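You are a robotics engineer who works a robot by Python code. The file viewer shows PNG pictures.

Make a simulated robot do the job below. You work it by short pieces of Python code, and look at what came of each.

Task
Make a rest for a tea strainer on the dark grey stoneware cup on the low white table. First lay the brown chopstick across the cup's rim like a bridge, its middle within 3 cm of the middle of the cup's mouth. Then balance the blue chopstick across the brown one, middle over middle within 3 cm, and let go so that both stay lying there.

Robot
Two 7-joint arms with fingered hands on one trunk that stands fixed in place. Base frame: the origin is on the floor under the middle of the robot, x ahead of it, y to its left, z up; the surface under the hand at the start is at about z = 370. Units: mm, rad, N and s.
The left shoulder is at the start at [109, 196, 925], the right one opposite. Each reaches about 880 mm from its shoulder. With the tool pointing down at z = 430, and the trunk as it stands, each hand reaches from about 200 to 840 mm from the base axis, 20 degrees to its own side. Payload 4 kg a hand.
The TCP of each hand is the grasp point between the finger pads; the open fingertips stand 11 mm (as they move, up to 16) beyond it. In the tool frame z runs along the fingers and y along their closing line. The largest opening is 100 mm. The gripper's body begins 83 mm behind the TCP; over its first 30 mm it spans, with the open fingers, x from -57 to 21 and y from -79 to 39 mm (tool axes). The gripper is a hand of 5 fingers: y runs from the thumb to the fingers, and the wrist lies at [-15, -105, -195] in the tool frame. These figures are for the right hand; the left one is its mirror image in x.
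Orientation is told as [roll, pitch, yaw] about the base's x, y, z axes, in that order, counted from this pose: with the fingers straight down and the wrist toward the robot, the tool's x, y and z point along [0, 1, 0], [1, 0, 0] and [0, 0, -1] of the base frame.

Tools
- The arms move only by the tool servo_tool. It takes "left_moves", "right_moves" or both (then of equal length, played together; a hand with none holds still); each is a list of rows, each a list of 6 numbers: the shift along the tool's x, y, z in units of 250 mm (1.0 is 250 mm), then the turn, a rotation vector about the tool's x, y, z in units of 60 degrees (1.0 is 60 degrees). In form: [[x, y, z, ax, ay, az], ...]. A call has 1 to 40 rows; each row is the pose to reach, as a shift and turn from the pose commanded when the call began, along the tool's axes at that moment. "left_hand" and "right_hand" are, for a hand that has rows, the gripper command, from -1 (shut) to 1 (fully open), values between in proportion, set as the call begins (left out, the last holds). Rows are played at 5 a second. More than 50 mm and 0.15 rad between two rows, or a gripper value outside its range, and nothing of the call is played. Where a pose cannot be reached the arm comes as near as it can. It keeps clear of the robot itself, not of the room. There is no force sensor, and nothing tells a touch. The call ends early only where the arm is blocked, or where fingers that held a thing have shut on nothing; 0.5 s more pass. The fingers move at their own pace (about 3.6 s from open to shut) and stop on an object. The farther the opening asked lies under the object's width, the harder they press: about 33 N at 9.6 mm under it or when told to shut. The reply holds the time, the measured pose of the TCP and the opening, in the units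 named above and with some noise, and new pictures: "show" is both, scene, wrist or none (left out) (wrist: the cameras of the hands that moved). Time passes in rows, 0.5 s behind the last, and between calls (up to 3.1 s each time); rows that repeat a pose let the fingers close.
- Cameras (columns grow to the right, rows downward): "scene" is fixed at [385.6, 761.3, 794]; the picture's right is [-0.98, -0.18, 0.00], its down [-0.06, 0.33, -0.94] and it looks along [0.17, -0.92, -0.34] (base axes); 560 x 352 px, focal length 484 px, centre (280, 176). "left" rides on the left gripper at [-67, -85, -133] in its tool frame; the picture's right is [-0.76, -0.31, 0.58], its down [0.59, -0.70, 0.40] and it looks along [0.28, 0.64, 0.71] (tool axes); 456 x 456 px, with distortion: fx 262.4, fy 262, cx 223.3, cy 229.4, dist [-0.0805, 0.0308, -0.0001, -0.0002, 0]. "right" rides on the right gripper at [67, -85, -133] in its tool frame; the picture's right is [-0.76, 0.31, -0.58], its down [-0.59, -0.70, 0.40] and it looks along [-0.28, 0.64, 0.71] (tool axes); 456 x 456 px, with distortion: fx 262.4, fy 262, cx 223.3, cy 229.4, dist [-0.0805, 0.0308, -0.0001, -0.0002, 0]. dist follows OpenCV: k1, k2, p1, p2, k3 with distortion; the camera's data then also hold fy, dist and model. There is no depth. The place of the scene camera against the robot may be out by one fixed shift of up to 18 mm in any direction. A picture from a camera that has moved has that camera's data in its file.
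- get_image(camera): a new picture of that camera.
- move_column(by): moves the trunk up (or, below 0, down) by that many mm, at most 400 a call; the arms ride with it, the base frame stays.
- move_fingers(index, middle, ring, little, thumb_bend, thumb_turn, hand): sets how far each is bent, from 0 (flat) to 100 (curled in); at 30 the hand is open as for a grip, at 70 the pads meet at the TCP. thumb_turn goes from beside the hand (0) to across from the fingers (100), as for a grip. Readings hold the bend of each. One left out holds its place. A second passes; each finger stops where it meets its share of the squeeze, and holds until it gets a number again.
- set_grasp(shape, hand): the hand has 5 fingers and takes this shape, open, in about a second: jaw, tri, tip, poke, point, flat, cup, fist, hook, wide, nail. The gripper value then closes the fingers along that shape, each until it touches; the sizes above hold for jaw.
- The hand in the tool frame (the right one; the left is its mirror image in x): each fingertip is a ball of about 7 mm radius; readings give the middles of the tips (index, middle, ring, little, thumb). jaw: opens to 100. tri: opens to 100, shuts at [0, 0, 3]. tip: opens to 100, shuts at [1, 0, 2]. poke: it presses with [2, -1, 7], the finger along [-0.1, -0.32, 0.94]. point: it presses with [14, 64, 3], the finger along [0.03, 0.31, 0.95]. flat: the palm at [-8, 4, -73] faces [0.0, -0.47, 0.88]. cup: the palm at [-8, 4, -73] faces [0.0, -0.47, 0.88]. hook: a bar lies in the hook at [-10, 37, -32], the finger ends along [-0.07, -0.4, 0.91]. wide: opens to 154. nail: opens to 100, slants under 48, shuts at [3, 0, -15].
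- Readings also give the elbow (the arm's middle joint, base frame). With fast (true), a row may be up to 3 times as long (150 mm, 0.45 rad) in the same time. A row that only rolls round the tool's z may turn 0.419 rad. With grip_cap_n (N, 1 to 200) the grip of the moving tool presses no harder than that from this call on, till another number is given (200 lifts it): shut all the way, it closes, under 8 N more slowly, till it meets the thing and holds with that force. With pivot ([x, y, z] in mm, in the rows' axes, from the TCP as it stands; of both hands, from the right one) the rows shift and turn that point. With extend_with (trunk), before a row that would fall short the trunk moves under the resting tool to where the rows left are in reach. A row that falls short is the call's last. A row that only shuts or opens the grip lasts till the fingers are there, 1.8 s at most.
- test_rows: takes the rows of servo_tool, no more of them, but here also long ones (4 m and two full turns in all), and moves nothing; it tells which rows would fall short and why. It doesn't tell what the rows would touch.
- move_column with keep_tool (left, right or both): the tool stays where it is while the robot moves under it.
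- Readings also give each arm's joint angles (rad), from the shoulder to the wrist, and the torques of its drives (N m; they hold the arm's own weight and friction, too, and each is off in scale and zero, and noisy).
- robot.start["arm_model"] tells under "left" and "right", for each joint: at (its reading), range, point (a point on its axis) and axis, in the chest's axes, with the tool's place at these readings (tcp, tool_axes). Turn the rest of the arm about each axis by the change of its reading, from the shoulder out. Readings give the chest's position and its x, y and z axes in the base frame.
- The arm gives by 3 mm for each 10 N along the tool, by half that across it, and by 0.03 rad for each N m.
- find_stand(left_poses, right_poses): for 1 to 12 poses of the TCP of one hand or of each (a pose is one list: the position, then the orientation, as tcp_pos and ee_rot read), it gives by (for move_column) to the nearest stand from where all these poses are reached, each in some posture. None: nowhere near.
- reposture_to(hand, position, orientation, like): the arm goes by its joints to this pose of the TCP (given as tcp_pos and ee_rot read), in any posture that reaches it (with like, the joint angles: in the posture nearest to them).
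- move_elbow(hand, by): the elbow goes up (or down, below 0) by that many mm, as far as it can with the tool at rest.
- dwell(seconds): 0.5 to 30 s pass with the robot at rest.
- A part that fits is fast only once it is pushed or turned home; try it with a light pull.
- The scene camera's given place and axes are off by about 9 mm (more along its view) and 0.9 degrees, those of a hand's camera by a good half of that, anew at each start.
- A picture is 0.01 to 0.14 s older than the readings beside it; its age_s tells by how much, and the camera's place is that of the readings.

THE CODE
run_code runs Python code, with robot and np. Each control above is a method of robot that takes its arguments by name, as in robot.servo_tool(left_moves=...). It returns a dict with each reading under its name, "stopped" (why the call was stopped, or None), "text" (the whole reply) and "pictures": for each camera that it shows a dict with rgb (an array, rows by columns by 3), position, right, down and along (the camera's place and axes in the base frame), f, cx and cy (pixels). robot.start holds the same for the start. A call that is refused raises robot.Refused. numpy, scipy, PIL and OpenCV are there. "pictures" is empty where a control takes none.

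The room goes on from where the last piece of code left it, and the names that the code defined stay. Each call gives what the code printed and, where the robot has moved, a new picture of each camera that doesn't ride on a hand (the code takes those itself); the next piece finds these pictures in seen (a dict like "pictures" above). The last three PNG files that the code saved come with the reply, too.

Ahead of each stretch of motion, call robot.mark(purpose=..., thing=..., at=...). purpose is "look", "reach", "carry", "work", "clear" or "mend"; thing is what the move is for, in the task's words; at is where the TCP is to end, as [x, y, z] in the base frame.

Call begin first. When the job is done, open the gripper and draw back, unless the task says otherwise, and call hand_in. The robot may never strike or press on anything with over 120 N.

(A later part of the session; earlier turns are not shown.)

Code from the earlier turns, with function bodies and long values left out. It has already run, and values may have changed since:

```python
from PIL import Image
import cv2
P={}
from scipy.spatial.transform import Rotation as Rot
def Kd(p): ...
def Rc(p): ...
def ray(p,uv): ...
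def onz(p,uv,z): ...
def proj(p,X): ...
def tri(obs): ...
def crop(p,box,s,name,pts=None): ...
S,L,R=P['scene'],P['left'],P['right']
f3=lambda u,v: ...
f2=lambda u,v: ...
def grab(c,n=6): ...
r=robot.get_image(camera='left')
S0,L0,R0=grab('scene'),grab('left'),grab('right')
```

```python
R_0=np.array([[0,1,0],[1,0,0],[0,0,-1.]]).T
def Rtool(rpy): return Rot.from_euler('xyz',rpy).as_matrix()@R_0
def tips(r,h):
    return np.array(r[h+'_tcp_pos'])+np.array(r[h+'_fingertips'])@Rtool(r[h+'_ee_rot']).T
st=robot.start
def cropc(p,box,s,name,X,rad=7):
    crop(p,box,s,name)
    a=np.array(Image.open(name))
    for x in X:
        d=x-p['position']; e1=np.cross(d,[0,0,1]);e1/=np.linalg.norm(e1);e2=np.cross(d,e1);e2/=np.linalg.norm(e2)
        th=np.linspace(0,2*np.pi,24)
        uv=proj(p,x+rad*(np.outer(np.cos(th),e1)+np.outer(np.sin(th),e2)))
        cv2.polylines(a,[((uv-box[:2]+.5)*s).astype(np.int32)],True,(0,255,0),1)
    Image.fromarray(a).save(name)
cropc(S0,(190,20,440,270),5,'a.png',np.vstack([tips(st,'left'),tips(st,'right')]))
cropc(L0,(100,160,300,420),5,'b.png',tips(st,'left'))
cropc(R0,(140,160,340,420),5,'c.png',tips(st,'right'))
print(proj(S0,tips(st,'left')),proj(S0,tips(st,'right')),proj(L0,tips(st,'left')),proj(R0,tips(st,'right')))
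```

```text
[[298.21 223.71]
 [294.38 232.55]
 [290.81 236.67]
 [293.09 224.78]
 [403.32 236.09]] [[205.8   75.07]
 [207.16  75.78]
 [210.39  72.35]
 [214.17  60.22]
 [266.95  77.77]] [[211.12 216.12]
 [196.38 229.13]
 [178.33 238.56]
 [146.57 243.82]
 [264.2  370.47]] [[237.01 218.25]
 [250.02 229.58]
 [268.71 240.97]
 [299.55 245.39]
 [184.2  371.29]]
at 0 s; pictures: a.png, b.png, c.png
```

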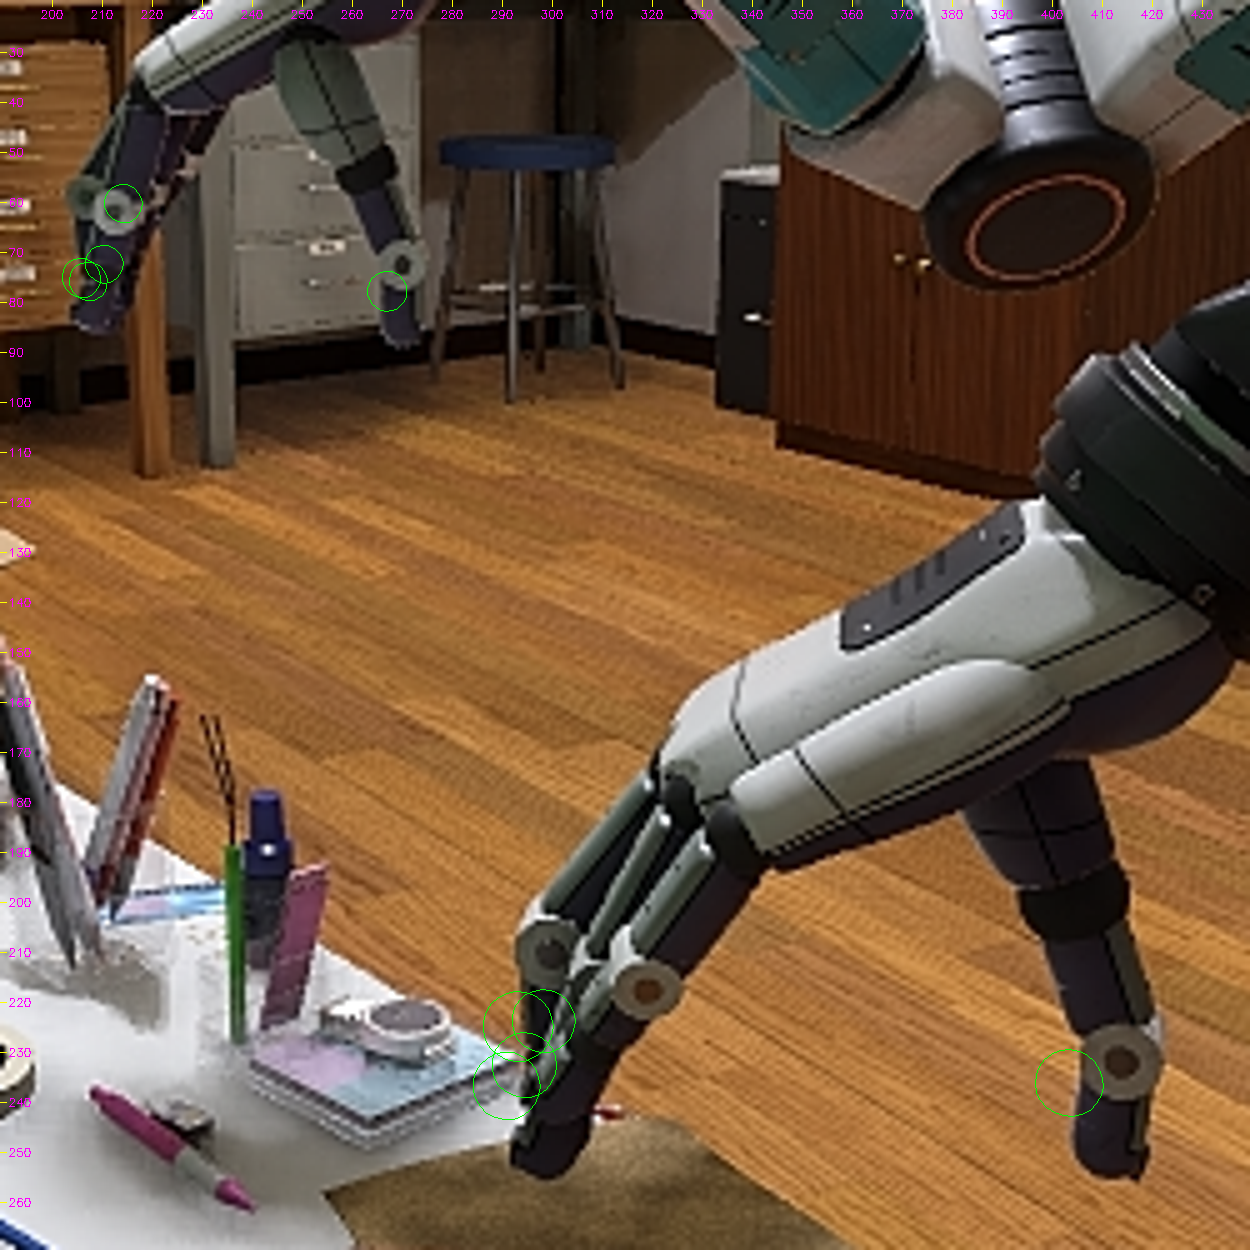

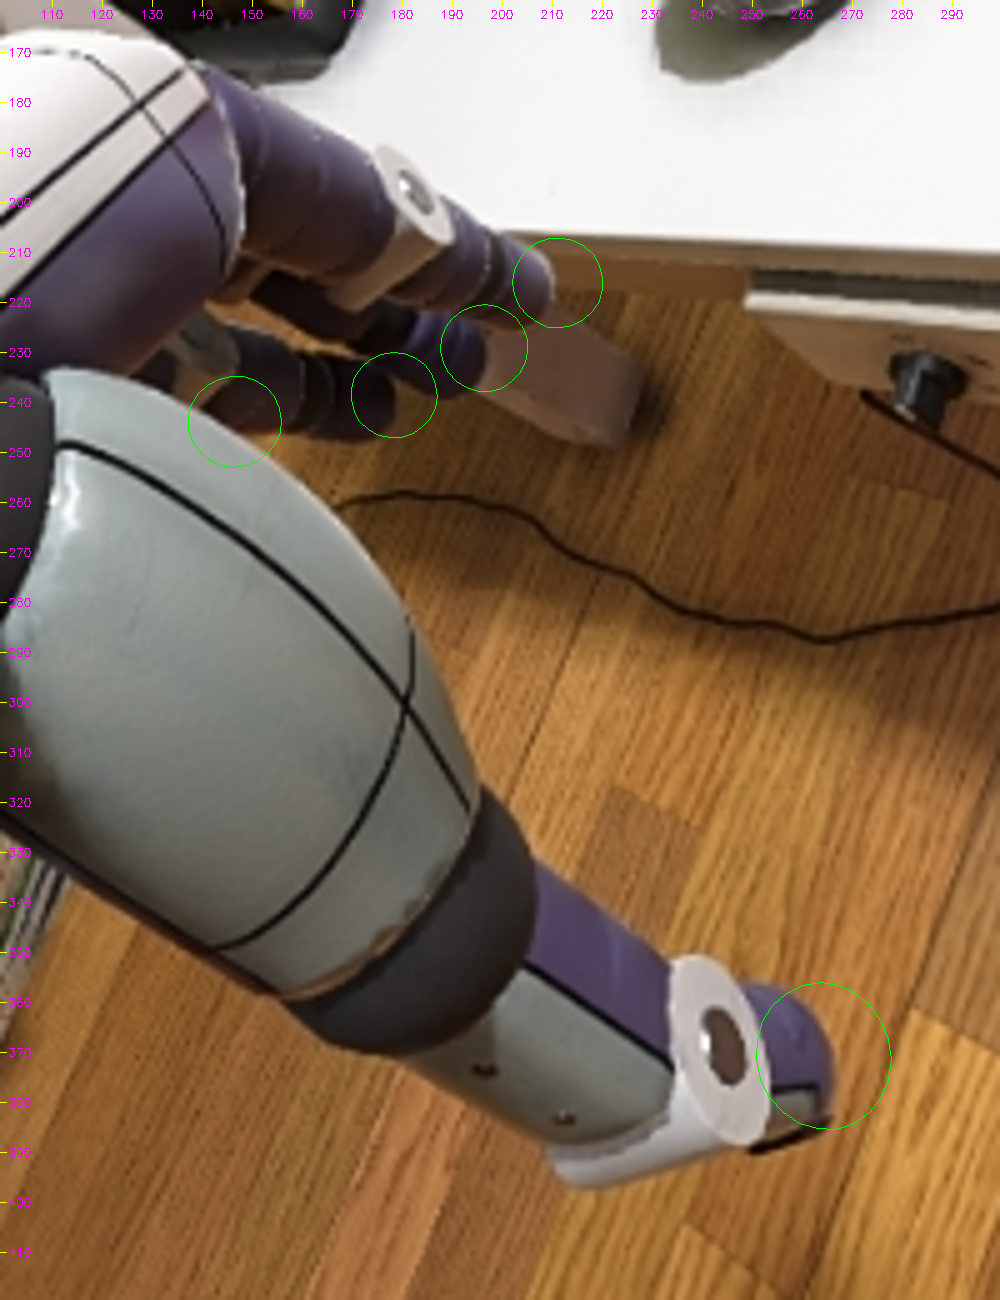

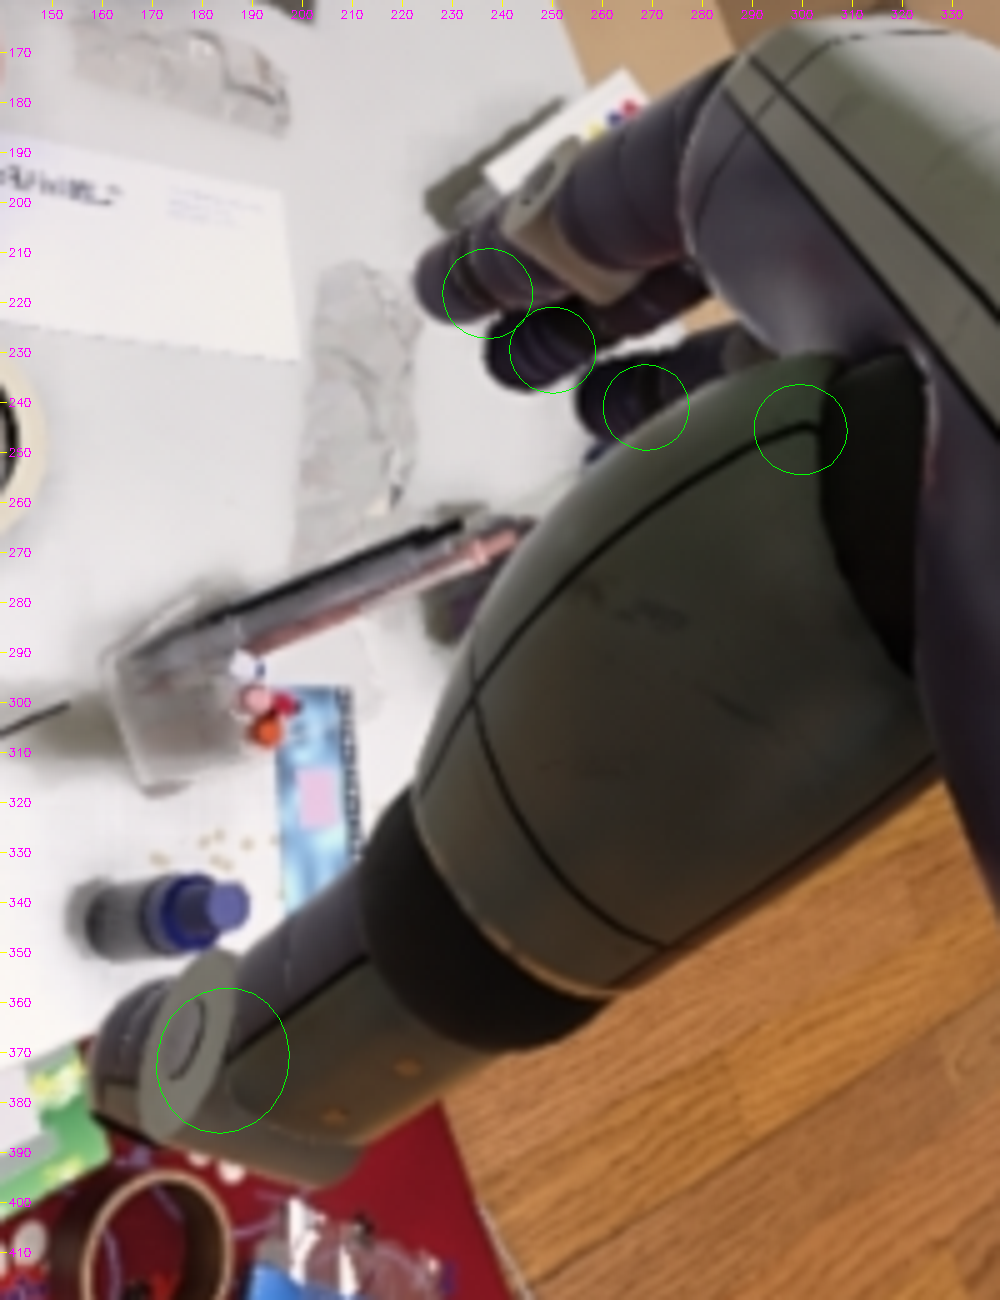

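```python
from scipy.optimize import least_squares
IM={'S0':S0,'L0':L0,'R0':R0}
def cc(box,s): return lambda x,y:(box[0]+x/s-.5,box[1]+y/s-.5)
a=cc((0,140),5); b=cc((190,0),5); c=cc((0,60),4); a8=cc((90,225),8); b8=cc((240,225),8)
OBS={
'blue_thick':{'S0':a8(565,180),'L0':b(746,281),'R0':c(408,668)},
'blue_thin':{'S0':a8(1152,537),'L0':b(756,739)},
'brown_thin':{'S0':b8(156,362),'L0':b(1026,619)},
'pen_tip':{'S0':a8(1212,298),'L0':b(998,510),'R0':c(42,962)},
'pen_end':{'S0':a8(948,103),'L0':b(1034,226),'R0':c(403,883)},
'knob':{'S0':a(480,413),'L0':b(441,160),'R0':c(474,384)},
'handle':{'S0':a8(409,158),'L0':b(519,333),'R0':c(247,497)},
'spout':{'S0':a(300,535),'L0':b(287,309),'R0':c(359,263)},
'sheet1':{'S0':b8(116,270),'L0':b(1122,490)},
'sheet2':{'S0':b8(524,714),'L0':b(918,1088)},
'tape':{'S0':a(874,464),'L0':b(889,163),'R0':c(496,749)},
'cup2':{'S0':a(191,443),'L0':b(301,177),'R0':c(532,248)},
'paper1':{'S0':a(693,355),'R0':c(799,689)},
'glue':{'S0':a(1215,196),'R0':c(740,1123)},
'note1':{'S0':a(1320,519),'L0':b(1303,356),'R0':c(168,1136)},
'bird':{'L0':b(70,557),'R0':c(84,70)},
'env':{'S0':a(250,262),'R0':c(871,390)},
'env2':{'L0':b(208,250),'R0':c(480,168)},
}
# known points: (image, X, uv, sigma)
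tl,tr=tips(st,'left'),tips(st,'right')
nomR=np.array([[6,56,0],[-11,57,4],[-28,58,0],[-43,54,-21],[0,-58,3.]]); nomL=nomR*[-1,1,1]
tl=np.array(st['left_tcp_pos'])+(nomL+st['left_fingertips'])/2@Rtool(st['left_ee_rot']).T
tr=np.array(st['right_tcp_pos'])+(nomR+st['right_fingertips'])/2@Rtool(st['right_ee_rot']).T
KN=[('S0',tl[4],(412,248),1),('S0',tl[2],(299,248.5),1),('S0',tr[4],(269.8,85),1),('S0',tr[1],(210,82.5),1),
('L0',tl[0],(201.7,216.5),1.3),('L0',tl[1],(188.3,230.3),1.3),('L0',tl[2],(170,239.8),1.3),('L0',tl[4],(252.5,371),2),
('R0',tr[0],(231.2,215.6),1.3),('R0',tr[1],(245,229),1.3),('R0',tr[2],(263,239),1.3),('R0',tr[4],(171.5,370),2)]
CAMS=['scene','left','right']
def corr(p,x):
    q=dict(p);Rm=Rc(p);U,_,Vt=np.linalg.svd(Rm);Rm=U@Vt
    q['position']=np.array(p['position'])+Rm@x[:3]
    Rn=Rm@Rot.from_rotvec(x[3:6]/1000).as_matrix()
    q['right'],q['down'],q['along']=Rn.T
    return q
def BA(verbose=True):
    names=list(OBS); ims=list(IM)
    X0=np.array([tri([(IM[i],uv) for i,uv in OBS[n].items()])[0] for n in names])
    sig=np.array([[10,10,12,10,10,10],[3.5,3.5,4.5,6,6,6],[3.5,3.5,4.5,6,6,6]])
    ni=len(ims)
    def cams(x):
        C=x[:18].reshape(3,6); D=x[18:18+6*ni].reshape(ni,6)
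        return {i:corr(corr(IM[i],C[CAMS.index(IM[i]['cam'])]),D[k]*(IM[i]['cam']!='scene')) for k,i in enumerate(ims)}
    def res(x,show=False):
        Q=cams(x);X=x[18+6*ni:].reshape(-1,3);out=[(x[:18].reshape(3,6)/sig).ravel(),(x[18:18+6*ni].reshape(ni,6)/[.3,.3,.3,1.2,1.2,1.2]).ravel()]
        for k,n in enumerate(names):
            e={i:proj(Q[i],X[k])[0]-uv for i,uv in OBS[n].items()}
            out+= [v/.6 for v in e.values()]
            if show: print(n,X[k],{i:np.round(v,1).tolist() for i,v in e.items()})
        for i,Xk,uv,s in KN:
            e=proj(Q[i],Xk)[0]-uv; out.append(e/s)
            if show: print(i,e,end='; ')
        return np.concatenate(out)
    s=least_squares(res,np.r_[np.zeros(18+6*ni),X0.ravel()],loss='soft_l1',f_scale=2)
    if verbose: res(s.x,True)
    global CC,Q,PT
    CC=s.x[:18].reshape(3,6);Q=cams(s.x);PT=dict(zip(names,s.x[18+6*ni:].reshape(-1,3)))
    cov=np.linalg.inv(s.jac.T@s.jac); sd=np.sqrt(np.diag(cov))
    print('\n',CC,'\nsd',sd[:18].reshape(3,6),sd[18+6*ni:][:9])
def fix(p): return corr(p,CC[CAMS.index(p['cam'])])
BA()
```

```text
blue_thick [759.55   4.13 374.99] {'S0': [-0.2, 0.0], 'L0': [0.2, -0.1], 'R0': [-0.2, -0.0]}
blue_thin [586.12 121.42 373.34] {'S0': [-0.0, -0.0], 'L0': [0.0, 0.0]}
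brown_thin [559.86  53.81 375.99] {'S0': [-0.0, -0.0], 'L0': [0.0, 0.0]}
pen_tip [597.89  32.11 375.27] {'S0': [-0.6, 0.1], 'L0': [0.1, -0.1], 'R0': [-0.2, 0.2]}
pen_end [682.07 -46.48 376.01] {'S0': [0.4, 0.2], 'L0': [-0.0, -0.1], 'R0': [0.1, -0.3]}
knob [851.5   53.92 441.66] {'S0': [0.1, 0.0], 'L0': [0.2, 0.1], 'R0': [0.1, -0.3]}
handle [755.52  83.8  422.57] {'S0': [-0.2, -0.1], 'L0': [0.1, 0.0], 'R0': [-0.1, 0.1]}
spout [876.22 125.54 428.91] {'S0': [-0.0, 0.1], 'L0': [0.2, -0.1], 'R0': [-0.1, -0.1]}
sheet1 [578.71  10.28 372.18] {'S0': [-0.0, -0.0], 'L0': [0.0, 0.0]}
sheet2 [467.62 156.61 371.16] {'S0': [0.2, 0.1], 'L0': [-0.1, -0.2]}
tape [748.84 -45.8  381.85] {'S0': [0.9, 0.0], 'L0': [-0.6, 0.2], 'R0': [0.5, -0.1]}
cup2 [944.9   82.24 436.17] {'S0': [0.1, -0.1], 'L0': [-0.3, 0.2], 'R0': [0.1, 0.2]}
paper1 [ 879.52 -154.38  371.63] {'S0': [-0.1, -0.1], 'R0': [-0.1, 0.1]}
glue [ 647.27 -186.57  448.74] {'S0': [0.2, 0.0], 'R0': [0.0, -0.1]}
note1 [570.95 -32.63 380.75] {'S0': [-0.4, -0.1], 'L0': [0.1, 0.1], 'R0': [-0.1, 0.1]}
bird [882.86 258.76 410.85] {'L0': [0.2, 0.0], 'R0': [0.0, -0.1]}
env [1043.39  -93.01  428.67] {'S0': [-0.0, -0.1], 'R0': [-0.0, 0.1]}
env2 [969.91 127.56 432.01] {'L0': [-0.3, -0.1], 'R0': [0.0, 0.3]}
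S0 [ 0.04 -0.49]; S0 [-0.17  0.28]; S0 [ 0.17 -0.28]; S0 [-0.26  0.37]; L0 [ 0.42 -0.13]; L0 [ 0.23 -0.48]; L0 [ 0.29 -0.62]; L0 [-0.56  1.8 ]; R0 [-0.19  0.31]; R0 [-0.79 -0.35]; R0 [-0.09  0.12]; R0 [ 2.25 -0.22]; 
 [[-10.35 -10.19   4.57   3.55   4.92   4.79]
 [  6.13  -1.78   0.93  -6.04   0.2   -1.99]
 [  5.27   0.6    0.53  -2.68  -2.11  -2.96]] 
sd [[2.53 2.61 3.14 3.88 3.5  3.74]
 [1.06 1.06 1.46 3.74 4.24 3.05]
 [1.11 1.14 1.37 4.47 4.54 3.5 ]] [2.01 1.54 2.23 1.5  1.38 1.92 1.55 1.62 2.08]
at 0 s; pictures: none, as the robot has not moved
```

```python
from scipy.ndimage import map_coordinates
print('brown thick',[onz(Q['S0'],b8(965,419),z) for z in (374,376,378,380)])
print('len blue',np.linalg.norm(PT['blue_thick']-PT['blue_thin']))
# rim mid-line points
rimS=[a8(*x) for x in [(131,435),(150,385),(220,340),(310,315),(400,309),(480,321),(527,355),(533,400),(490,452),(410,493),(320,513),(230,511),(160,484)]]
rimL=[b(*x) for x in [(161,660),(172,615),(212,566),(255,535),(298,524),(327,545),(332,585),(310,630),(265,672),(215,692),(178,688)]]
def fitrim(obs,x0=(660,240,455,36)):
    th=np.linspace(0,2*np.pi,720)
    def res(x):
        C=np.c_[x[0]+x[3]*np.cos(th),x[1]+x[3]*np.sin(th),x[2]+0*th];o=[]
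        for p,pts in obs:
            uv=proj(p,C).astype(np.float32)
            o+=[cv2.pointPolygonTest(uv,(float(u),float(v)),True) for u,v in pts]
        return o
    s=least_squares(res,x0,diff_step=1e-4);return s.x,np.array(s.fun)
print(fitrim([(Q['S0'],rimS),(Q['L0'],rimL)]))
def widths(p,A,B,ts,ch=0,half=6):
    img=p['f32'][...,ch]
    for t in ts:
        ws=[]
        for dt in np.linspace(-.03,.03,9):
            X=A+(B-A)*(t+dt); uv=proj(p,X)[0]
            n3=np.cross(B-A,X-p['position']);n3/=np.linalg.norm(n3)
            s=np.linspace(-half*1.5,half*1.5,91); pts=proj(p,X+np.outer(s,n3))
            v=map_coordinates(img,[pts[:,1],pts[:,0]],order=1)
            bg=(v[:5].mean()+v[-5:].mean())/2; lo=v.min()
            ws.append(((v<(bg+lo)/2).sum()*(s[1]-s[0])))
        print(round(t,2),round(np.mean(ws),2),end=' | ')
    print()
for i in ['S0','L0']: widths(Q[i],PT['blue_thick'],PT['blue_thin'],np.linspace(.06,.94,9))
widths(Q['R0'],PT['blue_thick'],PT['blue_thin'],np.linspace(.06,.6,6))
crop(L0,(370,90,456,180),12,'a.png')
crop(S0,(250,250,370,300),12,'b.png')
```

```text
brown thick [array([390.3,  44.2, 374. ]), array([390.33,  47.53, 376.  ]), array([390.36,  50.85, 378.  ]), array([390.39,  54.18, 380.  ])]
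len blue 209.3737311322086
(array([704.64, 213.65, 445.49,  34.07]), array([-0.06, -1.02, -0.76, -0.26,  0.04, -0.07,  0.28,  0.37,  0.32,
        0.2 ,  0.17,  0.29,  0.53,  0.22,  0.31,  0.54,  0.18,  0.03,
        0.9 , -0.32, -0.94, -1.02, -0.58, -0.21]))
0.06 11.02 | 0.17 6.69 | 0.28 6.13 | 0.39 5.67 | 0.5 5.29 | 0.61 4.87 | 0.72 4.42 | 0.83 4.0 | 0.94 3.71 | 
0.06 5.4 | 0.17 5.6 | 0.28 5.53 | 0.39 4.98 | 0.5 4.6 | 0.61 4.64 | 0.72 4.18 | 0.83 3.4 | 0.94 3.36 | 
0.06 6.58 | 0.17 6.38 | 0.28 5.96 | 0.38 5.36 | 0.49 5.13 | 0.6 4.82 |
at 0 s; pictures: a.png, b.png
```

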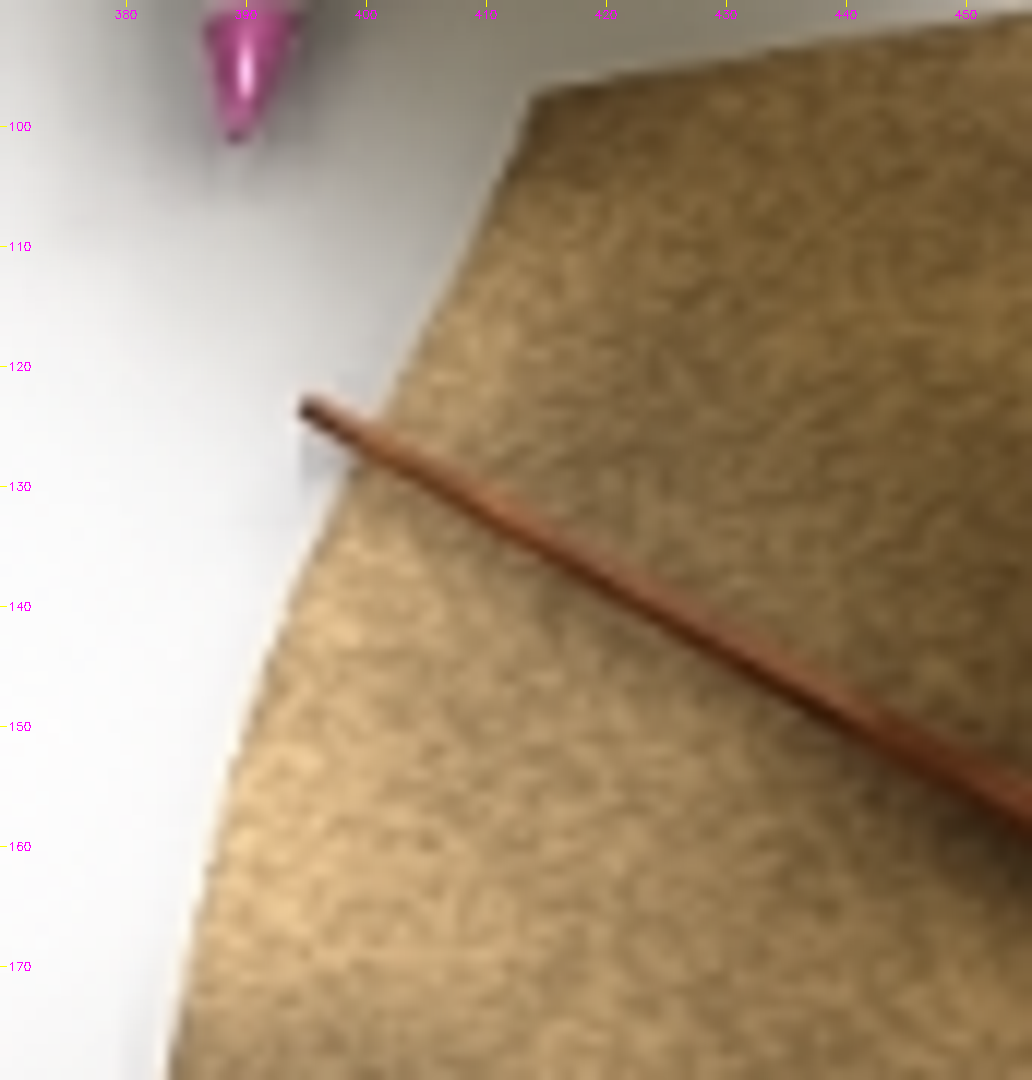

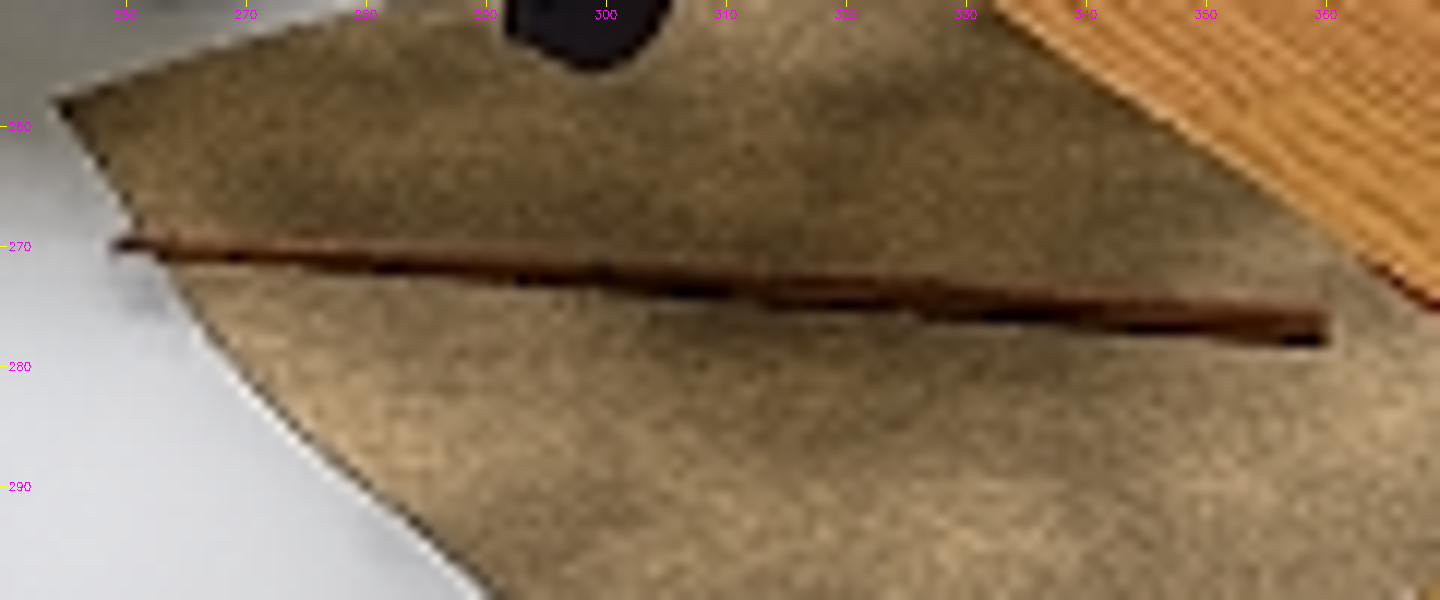

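```python
from scipy.spatial.transform import Slerp
d2r=np.pi/180
print('edge',onz(Q['L0'],b(60,1030),370.5),onz(Q['L0'],b(918,1071),370.5),onz(Q['R0'],c(32,1490),370.5),onz(Q['R0'],c(630,1228),370.5))
print('sheet',[onz(Q['S0'],b8(*x),371.5) for x in [(116,270),(524,714),(1167,553),(680,150)]])
lp=[[470,51,362,0,0,-88*d2r],[705,214,437,0,0,-40*d2r],[705,214,500,0,0,-40*d2r]]
rp=[[673,63,361,0,0,56*d2r],[690,226,442,0,0,50*d2r],[690,226,500,0,0,50*d2r]]
print(robot.find_stand(left_poses=lp)['text'])
print(robot.find_stand(right_poses=rp)['text'])
print(robot.find_stand(left_poses=lp,right_poses=rp)['text'])
print(robot.find_stand(left_poses=rp)['text'])
CMD={h:(np.array(st[h+'_tcp_pos'],float),Rtool([0,0,0])) for h in ['left','right']}
def rows_of(h,poses):
    p0,R0_=CMD[h]
    return [list(map(float,np.r_[R0_.T@(p-p0)/250,Rot.from_matrix(R0_.T@Rm).as_rotvec()/(np.pi/3)])) for p,Rm in poses]
def yawR(d): return Rtool([0,0,d*d2r])
print(robot.test_rows(left_moves=rows_of('left',[(np.array([470,51,430.]),yawR(-88)),(np.array([470,51,362.]),yawR(-88)),(np.array([470,51,450.]),yawR(-88)),(np.array([705,214,480.]),yawR(-40)),(np.array([705,214,437.]),yawR(-40))]))['text'])
print(robot.test_rows(right_moves=rows_of('right',[(np.array([673,63,430.]),yawR(56)),(np.array([673,63,361.]),yawR(56)),(np.array([673,63,480.]),yawR(56)),(np.array([690,226,480.]),yawR(50)),(np.array([690,226,442.]),yawR(50))]))['text'])
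```

```text
edge [685.54 366.6  370.5 ] [471.45 153.82 370.5 ] [482.54 -61.88 370.5 ] [ 613.54 -194.5   370.5 ]
sheet [array([578.9 ,   9.24, 371.5 ]), array([467.86, 156.83, 371.5 ]), array([350.09,  83.21, 371.5 ]), array([459.63, -69.73, 371.5 ])]
by: -100.0
by: -100.0
by: -100.0
by: -100.0
every row is in reach
left fingertips at the last pose, as now bent (base frame): [[743.0, 175.0, 438.0], [756.0, 187.0, 434.0], [767.0, 199.0, 438.0], [773.0, 214.0, 459.0], [660.0, 252.0, 435.0]]
right hand would fall short: row 4, 5 (row 4: joint 2 at its end (1 is at the shoulder); short by 9.0 mm and 0.0 rad; the last pose is in reach with the trunk moved by -100.0 mm; with extend_with the robot looks for a place from which the rows are in reach)
right fingertips at the last pose, as now bent (base frame): [[721.0, 271.0, 444.0], [735.0, 261.0, 440.0], [748.0, 250.0, 444.0], [757.0, 238.0, 465.0], [653.0, 180.0, 441.0]]
at 0 s; pictures: scene
```

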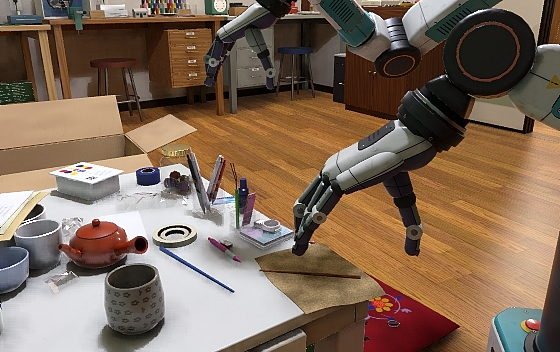

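```python
tops=[tri([(Q['S0'],a(951,40)),(Q['R0'],c(975,828))]),tri([(Q['S0'],a(1102,78)),(Q['R0'],c(757,934))]),tri([(Q['S0'],a(1158,115)),(Q['R0'],c(614,964))])]
print(tops)
assert max(t[0][2] for t in tops)<530
robot.mark(purpose='reach',thing='brown chopstick',at=[470,51,420])
r=robot.move_column(by=-100); print(r['text'])
r=robot.set_grasp(shape='nail',hand='left'); print(r['text'])
S1,L1,R1=grab('scene'),grab('left'),grab('right'); r1=r
crop(L1,(0,0,456,456),3,'a.png');crop(R1,(0,0,456,456),3,'b.png')
```

```text
[(array([ 769.73, -204.71,  507.64]), [1.2, 1.2]), (array([ 680.24, -138.17,  514.68]), [0.1, 0.1]), (array([ 648.1 , -102.98,  512.36]), [0.9, 0.9])]
t: 1.8
left_tcp_pos: [387.9, 287.1, 433.4]
left_ee_rot: [-0.005, 0.112, 0.0]
left_finger_gap: 99.8
left_shape: jaw
left_bend: [30.0, 30.0, 30.0, 30.0, 30.0, 98.0]
left_fingertips: [[-6.8, 55.2, 1.0], [10.6, 56.8, 3.5], [27.5, 58.0, 0.1], [42.6, 53.4, -21.1], [-0.3, -58.2, 2.8]]
left_joint angles: [-0.192, 0.611, 0.234, 2.512, 0.463, -1.321, 0.372]
left_joint torques: [-0.65, 5.35, 3.36, 4.86, -0.23, 0.82, -0.12]
left_elbow: [1.6, 399.0, 585.0]
right_tcp_pos: [625.6, -92.9, 570.0]
right_ee_rot: [0.004, 0.002, 0.002]
right_finger_gap: 99.9
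right_shape: jaw
right_bend: [30.0, 30.0, 30.0, 30.0, 30.0, 98.0]
right_fingertips: [[5.7, 54.5, 0.2], [-10.4, 57.5, 3.8], [-28.2, 56.9, -0.1], [-42.5, 53.0, -20.9], [-0.5, -57.5, 3.3]]
right_joint angles: [1.023, 0.29, -0.501, 2.082, 0.232, -1.868, 0.604]
right_joint torques: [10.55, 1.23, 5.2, 2.72, -0.41, 0.81, 0.01]
right_elbow: [351.2, -282.7, 558.8]
trunk travel left (down, up): [-28.0, 719.0]
chest position: [130.5, -0.6, 830.9]
chest axes: [[0.901, 0.0004, -0.4339], [-0.0005, 1.0, -0.0001], [0.4339, 0.0003, 0.901]]
the left hand was carried 11.0 mm aside
t: 2.7
left_tcp_pos: [388.6, 287.4, 432.1]
left_ee_rot: [-0.005, 0.112, 0.0]
left_finger_gap: 99.8
left_shape: nail
left_bend: [30.0, 90.0, 91.0, 90.0, 29.0, 98.0]
left_fingertips: [[-0.4, 54.9, -0.8], [8.8, -10.0, -29.7], [23.9, -16.6, -35.8], [35.4, -12.3, -40.1], [-0.3, -58.2, 2.8]]
left_joint angles: [-0.194, 0.611, 0.236, 2.508, 0.463, -1.318, 0.372]
left_joint torques: [-0.79, 6.3, 3.8, 4.84, -0.04, 0.8, -0.12]
left_elbow: [1.6, 399.0, 585.0]
right_tcp_pos: [626.5, -93.5, 568.0]
right_ee_rot: [0.004, 0.004, 0.002]
right_finger_gap: 99.9
right_shape: jaw
right_bend: [30.0, 30.0, 30.0, 30.0, 30.0, 98.0]
right_fingertips: [[5.7, 54.5, 0.2], [-10.4, 57.5, 3.8], [-28.2, 56.9, -0.1], [-42.5, 53.0, -20.9], [-0.5, -57.5, 3.3]]
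right_joint angles: [1.021, 0.29, -0.503, 2.082, 0.232, -1.868, 0.604]
right_joint torques: [10.87, -0.05, 5.09, 2.41, -0.43, 0.7, 0.03]
right_elbow: [351.2, -282.7, 558.8]
trunk travel left (down, up): [-28.0, 719.0]
chest position: [130.7, -0.7, 830.8]
chest axes: [[0.9009, -0.0011, -0.434], [0.0012, 1.0, -0.0001], [0.434, -0.0004, 0.9009]]
at 3 s; pictures: scene, a.png, b.png
```

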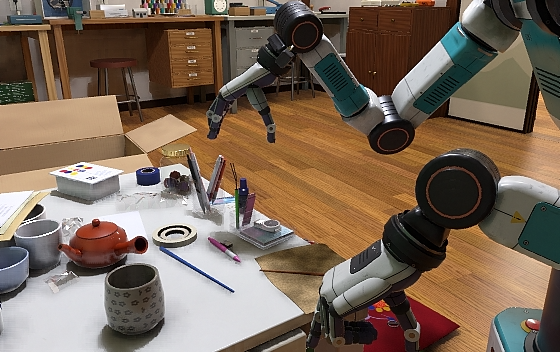

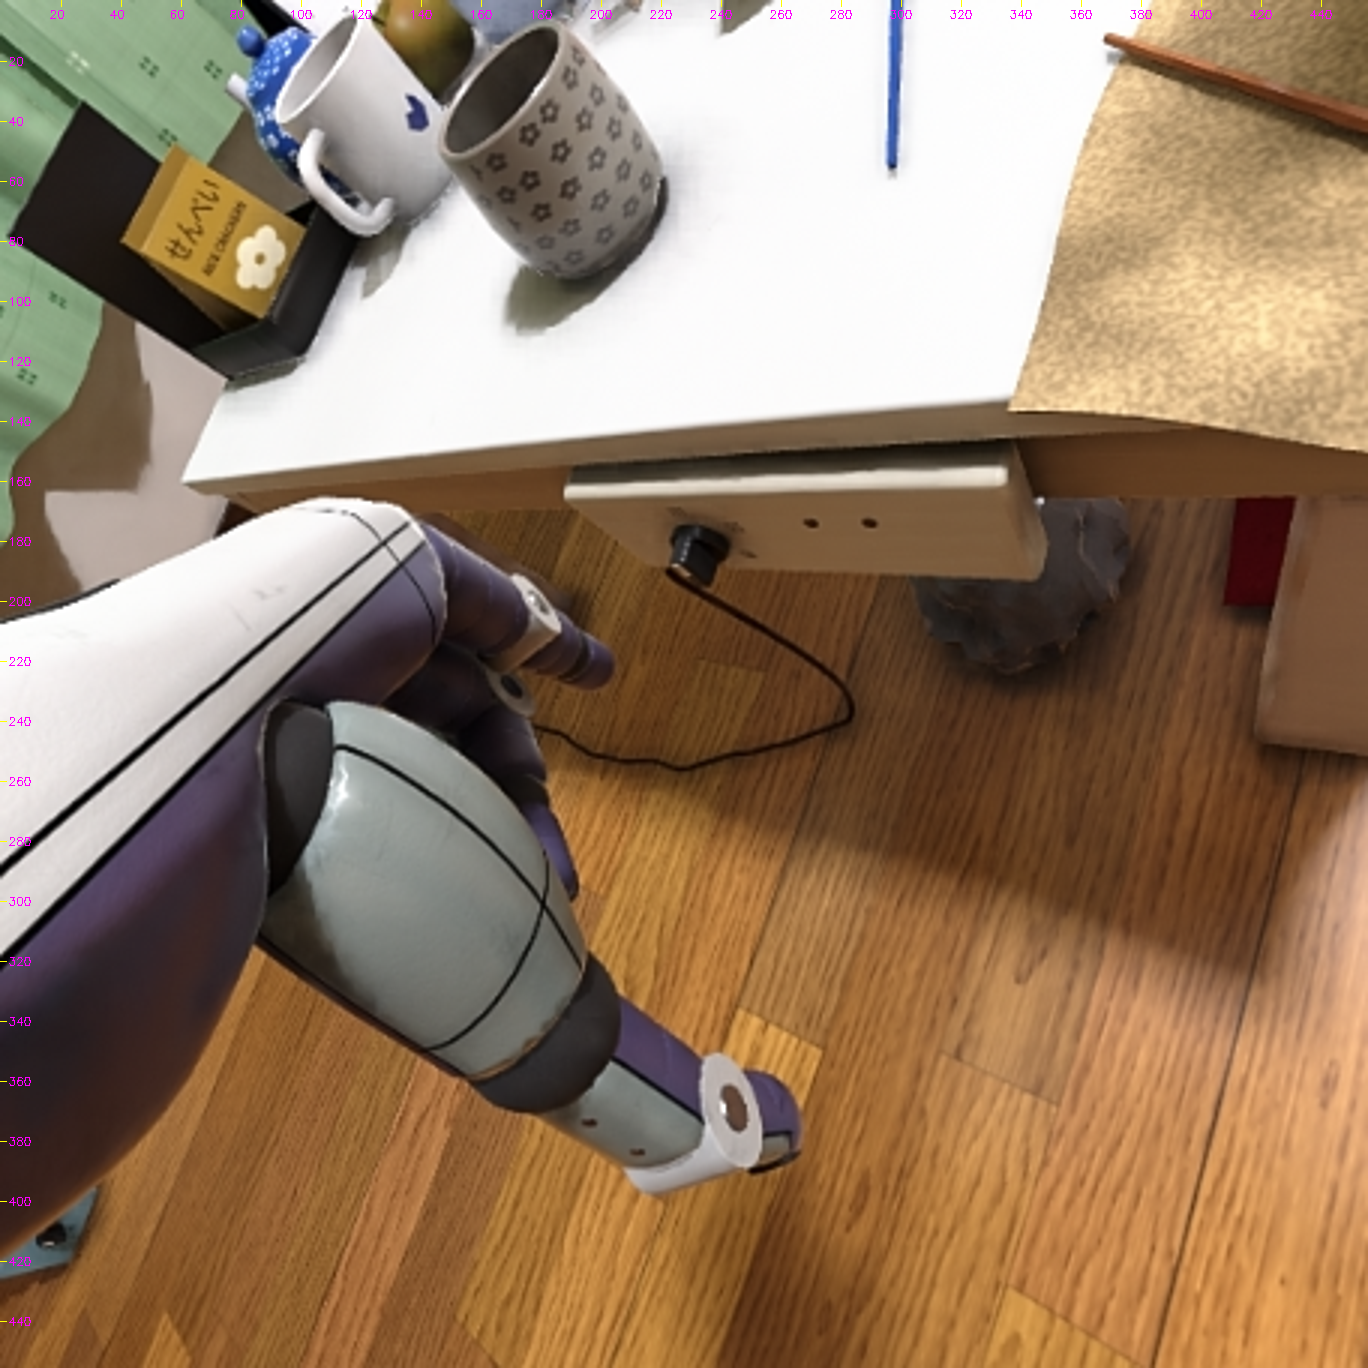

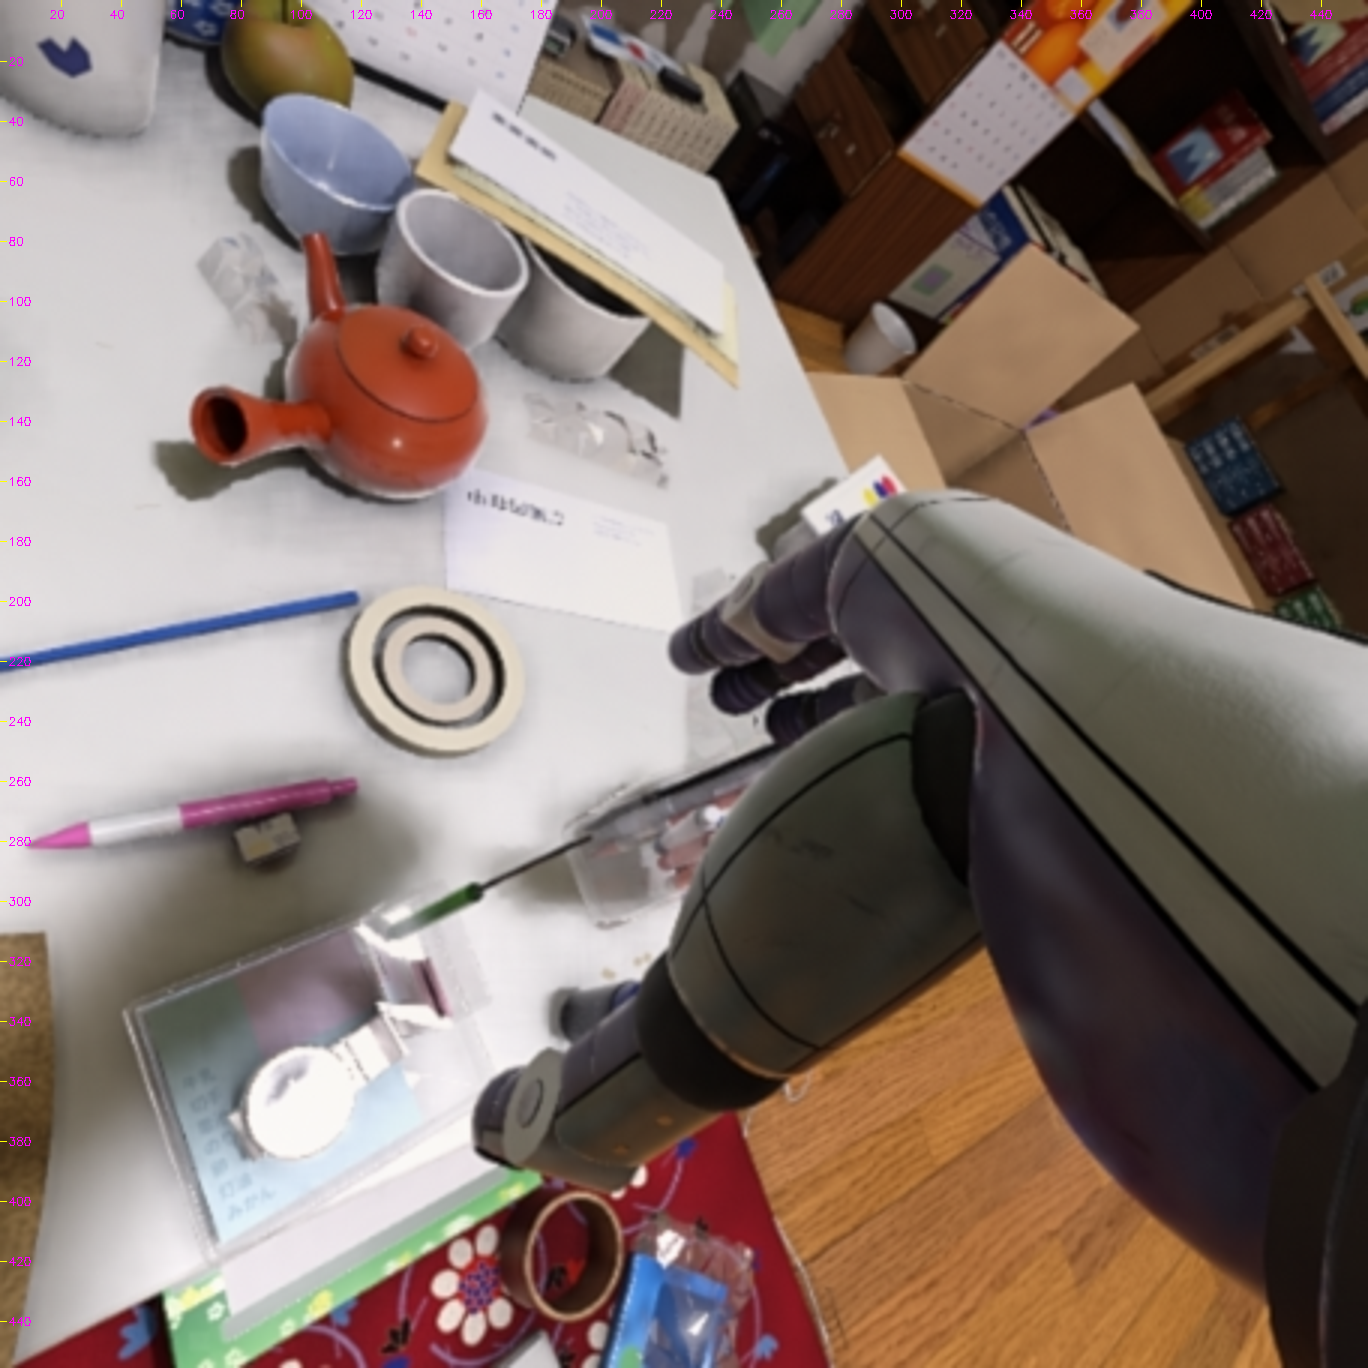

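```python
c3=cc((0,0),3)
IM['L1']=L1;IM['R1']=R1
for n,uv in dict(blue_thin=(892,167),brown_thin=(1104,38),sheet2=(1008,409),bird=(417,113)).items(): OBS[n]['L1']=c3(*uv)
for n,uv in dict(blue_thick=(357,597),pen_tip=(24,845),pen_end=(357,785),knob=(420,343),handle=(219,426),tape=(434,669),cup2=(462,244),bird=(66,57),env=(738,388),env2=(416,169),note1=(137,1011),sheet1=(46,933)).items(): OBS[n]['R1']=c3(*uv)
BA(False)
print({k:PT[k] for k in ['blue_thick','blue_thin','brown_thin','sheet1','sheet2']})
def meas(r,h): return np.array(r[h+'_tcp_pos'],float),Rtool(r[h+'_ee_rot'])
CMD['left']=(np.array([388.2,287.2,432.7]),Rtool(r1['left_ee_rot'])); CMD['right']=(np.array([626.,-93.2,569.]),Rtool([.004,.003,.002]))
from scipy.interpolate import make_interp_spline
def ease(n,ramp=.3):
    t=(np.arange(n)+.5)/n; v=np.minimum(1,np.minimum(t,1-t)/ramp+.05); s=np.cumsum(v); return s/s[-1]
def bez(cp,s):
    cp=[np.array(p,float) for p in cp]
    while len(cp)>1: cp=[p*(1-s)+q*s for p,q in zip(cp[:-1],cp[1:])]
    return cp[0]
def path(h,ctrl,Rend,n,rs=(0,1),start=None,ramp=.3):
    p0,R0_=start or CMD[h]; sl=Slerp([0,1],Rot.from_matrix([R0_,Rend]))
    return [(bez([p0]+list(ctrl),s),sl(np.clip((s-rs[0])/(rs[1]-rs[0]),0,1)).as_matrix()) for s in ease(n,ramp)]
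LOG=[]
def show(r,hs):
    print('t',r['t'],'stopped',r['stopped'])
    for h in hs:
        print(h,r[h+'_tcp_pos'],r[h+'_ee_rot'],'gap',r[h+'_finger_gap'],'cmd',CMD[h][0],'\n tips',r[h+'_fingertips'],r[h+'_bend'],'\n q',r[h+'_joint angles'],'\n tau',r[h+'_joint torques'],'elbow',r[h+'_elbow'])
    print([l for l in r['text'].split('\n') if not l.startswith(('left_','right_','t:','chest axes'))])
def go(left=None,right=None,**kw):
    for h,ps in (('left',left),('right',right)):
        if ps: kw[h+'_moves']=rows_of(h,ps)
    r=robot.servo_tool(**kw); LOG.append(r); hs=[]
    for h,ps in (('left',left),('right',right)):
        if ps:
            hs.append(h); CMD[h]=ps[-1] if not r['stopped'] else meas(r,h)
    show(r,hs); return r
ps=path('left',[[455,170,450],[468,51,400]],yawR(-88),15)
t=robot.test_rows(left_moves=rows_of('left',ps))['text'];print(t)
if t.startswith('every'):
    robot.mark(purpose='reach',thing='brown chopstick',at=[468,51,400])
    r2=go(left=ps,left_hand=-0.68)
    S2,L2=grab('scene'),grab('left')
    crop(L2,(0,0,456,456),3,'a.png');cropc(fix(S2),(240,180,400,320),8,'b.png',tips(r2,'left')[[0,4]])
```

```text
[[-11.9  -10.82   3.02   2.19   7.25   3.33]
 [  6.57  -2.83  -0.75  -8.48  -2.2   -0.24]
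 [  6.28   0.19   0.98  -5.72  -5.48  -2.86]] 
sd [[2.46 2.42 2.9  3.52 3.33 3.41]
 [0.91 0.93 1.29 3.51 3.62 2.67]
 [0.93 1.01 1.25 4.26 4.01 3.06]] [1.75 1.21 1.94 1.42 1.02 1.59 1.48 1.29 1.72]
{'blue_thick': array([759.  ,   4.47, 373.95]), 'blue_thin': array([585.84, 121.37, 372.07]), 'brown_thin': array([559.5 ,  53.65, 374.35]), 'sheet1': array([578.61,   9.16, 370.2 ]), 'sheet2': array([467.04, 156.74, 370.16])}
every row is in reach
left fingertips at the last pose, as now bent (base frame): [[470.0, -4.0, 400.0], [476.0, 61.0, 429.0], [491.0, 67.0, 436.0], [502.0, 65.0, 440.0], [466.0, 109.0, 397.0]]
t 6.1 stopped None
left [467.4, 51.2, 398.6] [0.001, 0.003, -1.538] gap 16.6 cmd [468.  51. 400.] 
 tips [[-3.5, 15.5, -14.9], [9.0, -10.6, -32.9], [24.0, -15.3, -41.3], [33.6, -15.5, -49.2], [-2.1, -16.2, -15.0]] [74.0, 91.0, 93.0, 96.0, 48.0, 100.0] 
 q [0.707, 0.579, -0.654, 2.016, 1.063, -1.332, -0.738] 
 tau [9.24, 2.87, 4.56, 5.22, 0.63, 0.72, -0.12] elbow [247.6, 367.8, 540.8]
["left joints allow a turn about the tool's z of: [3.316, -2.094]", 'trunk travel left (down, up): [-28.0, 719.0]', 'chest position: [130.5, -0.6, 831.2]']
at 6 s; pictures: scene, a.png, b.png
```

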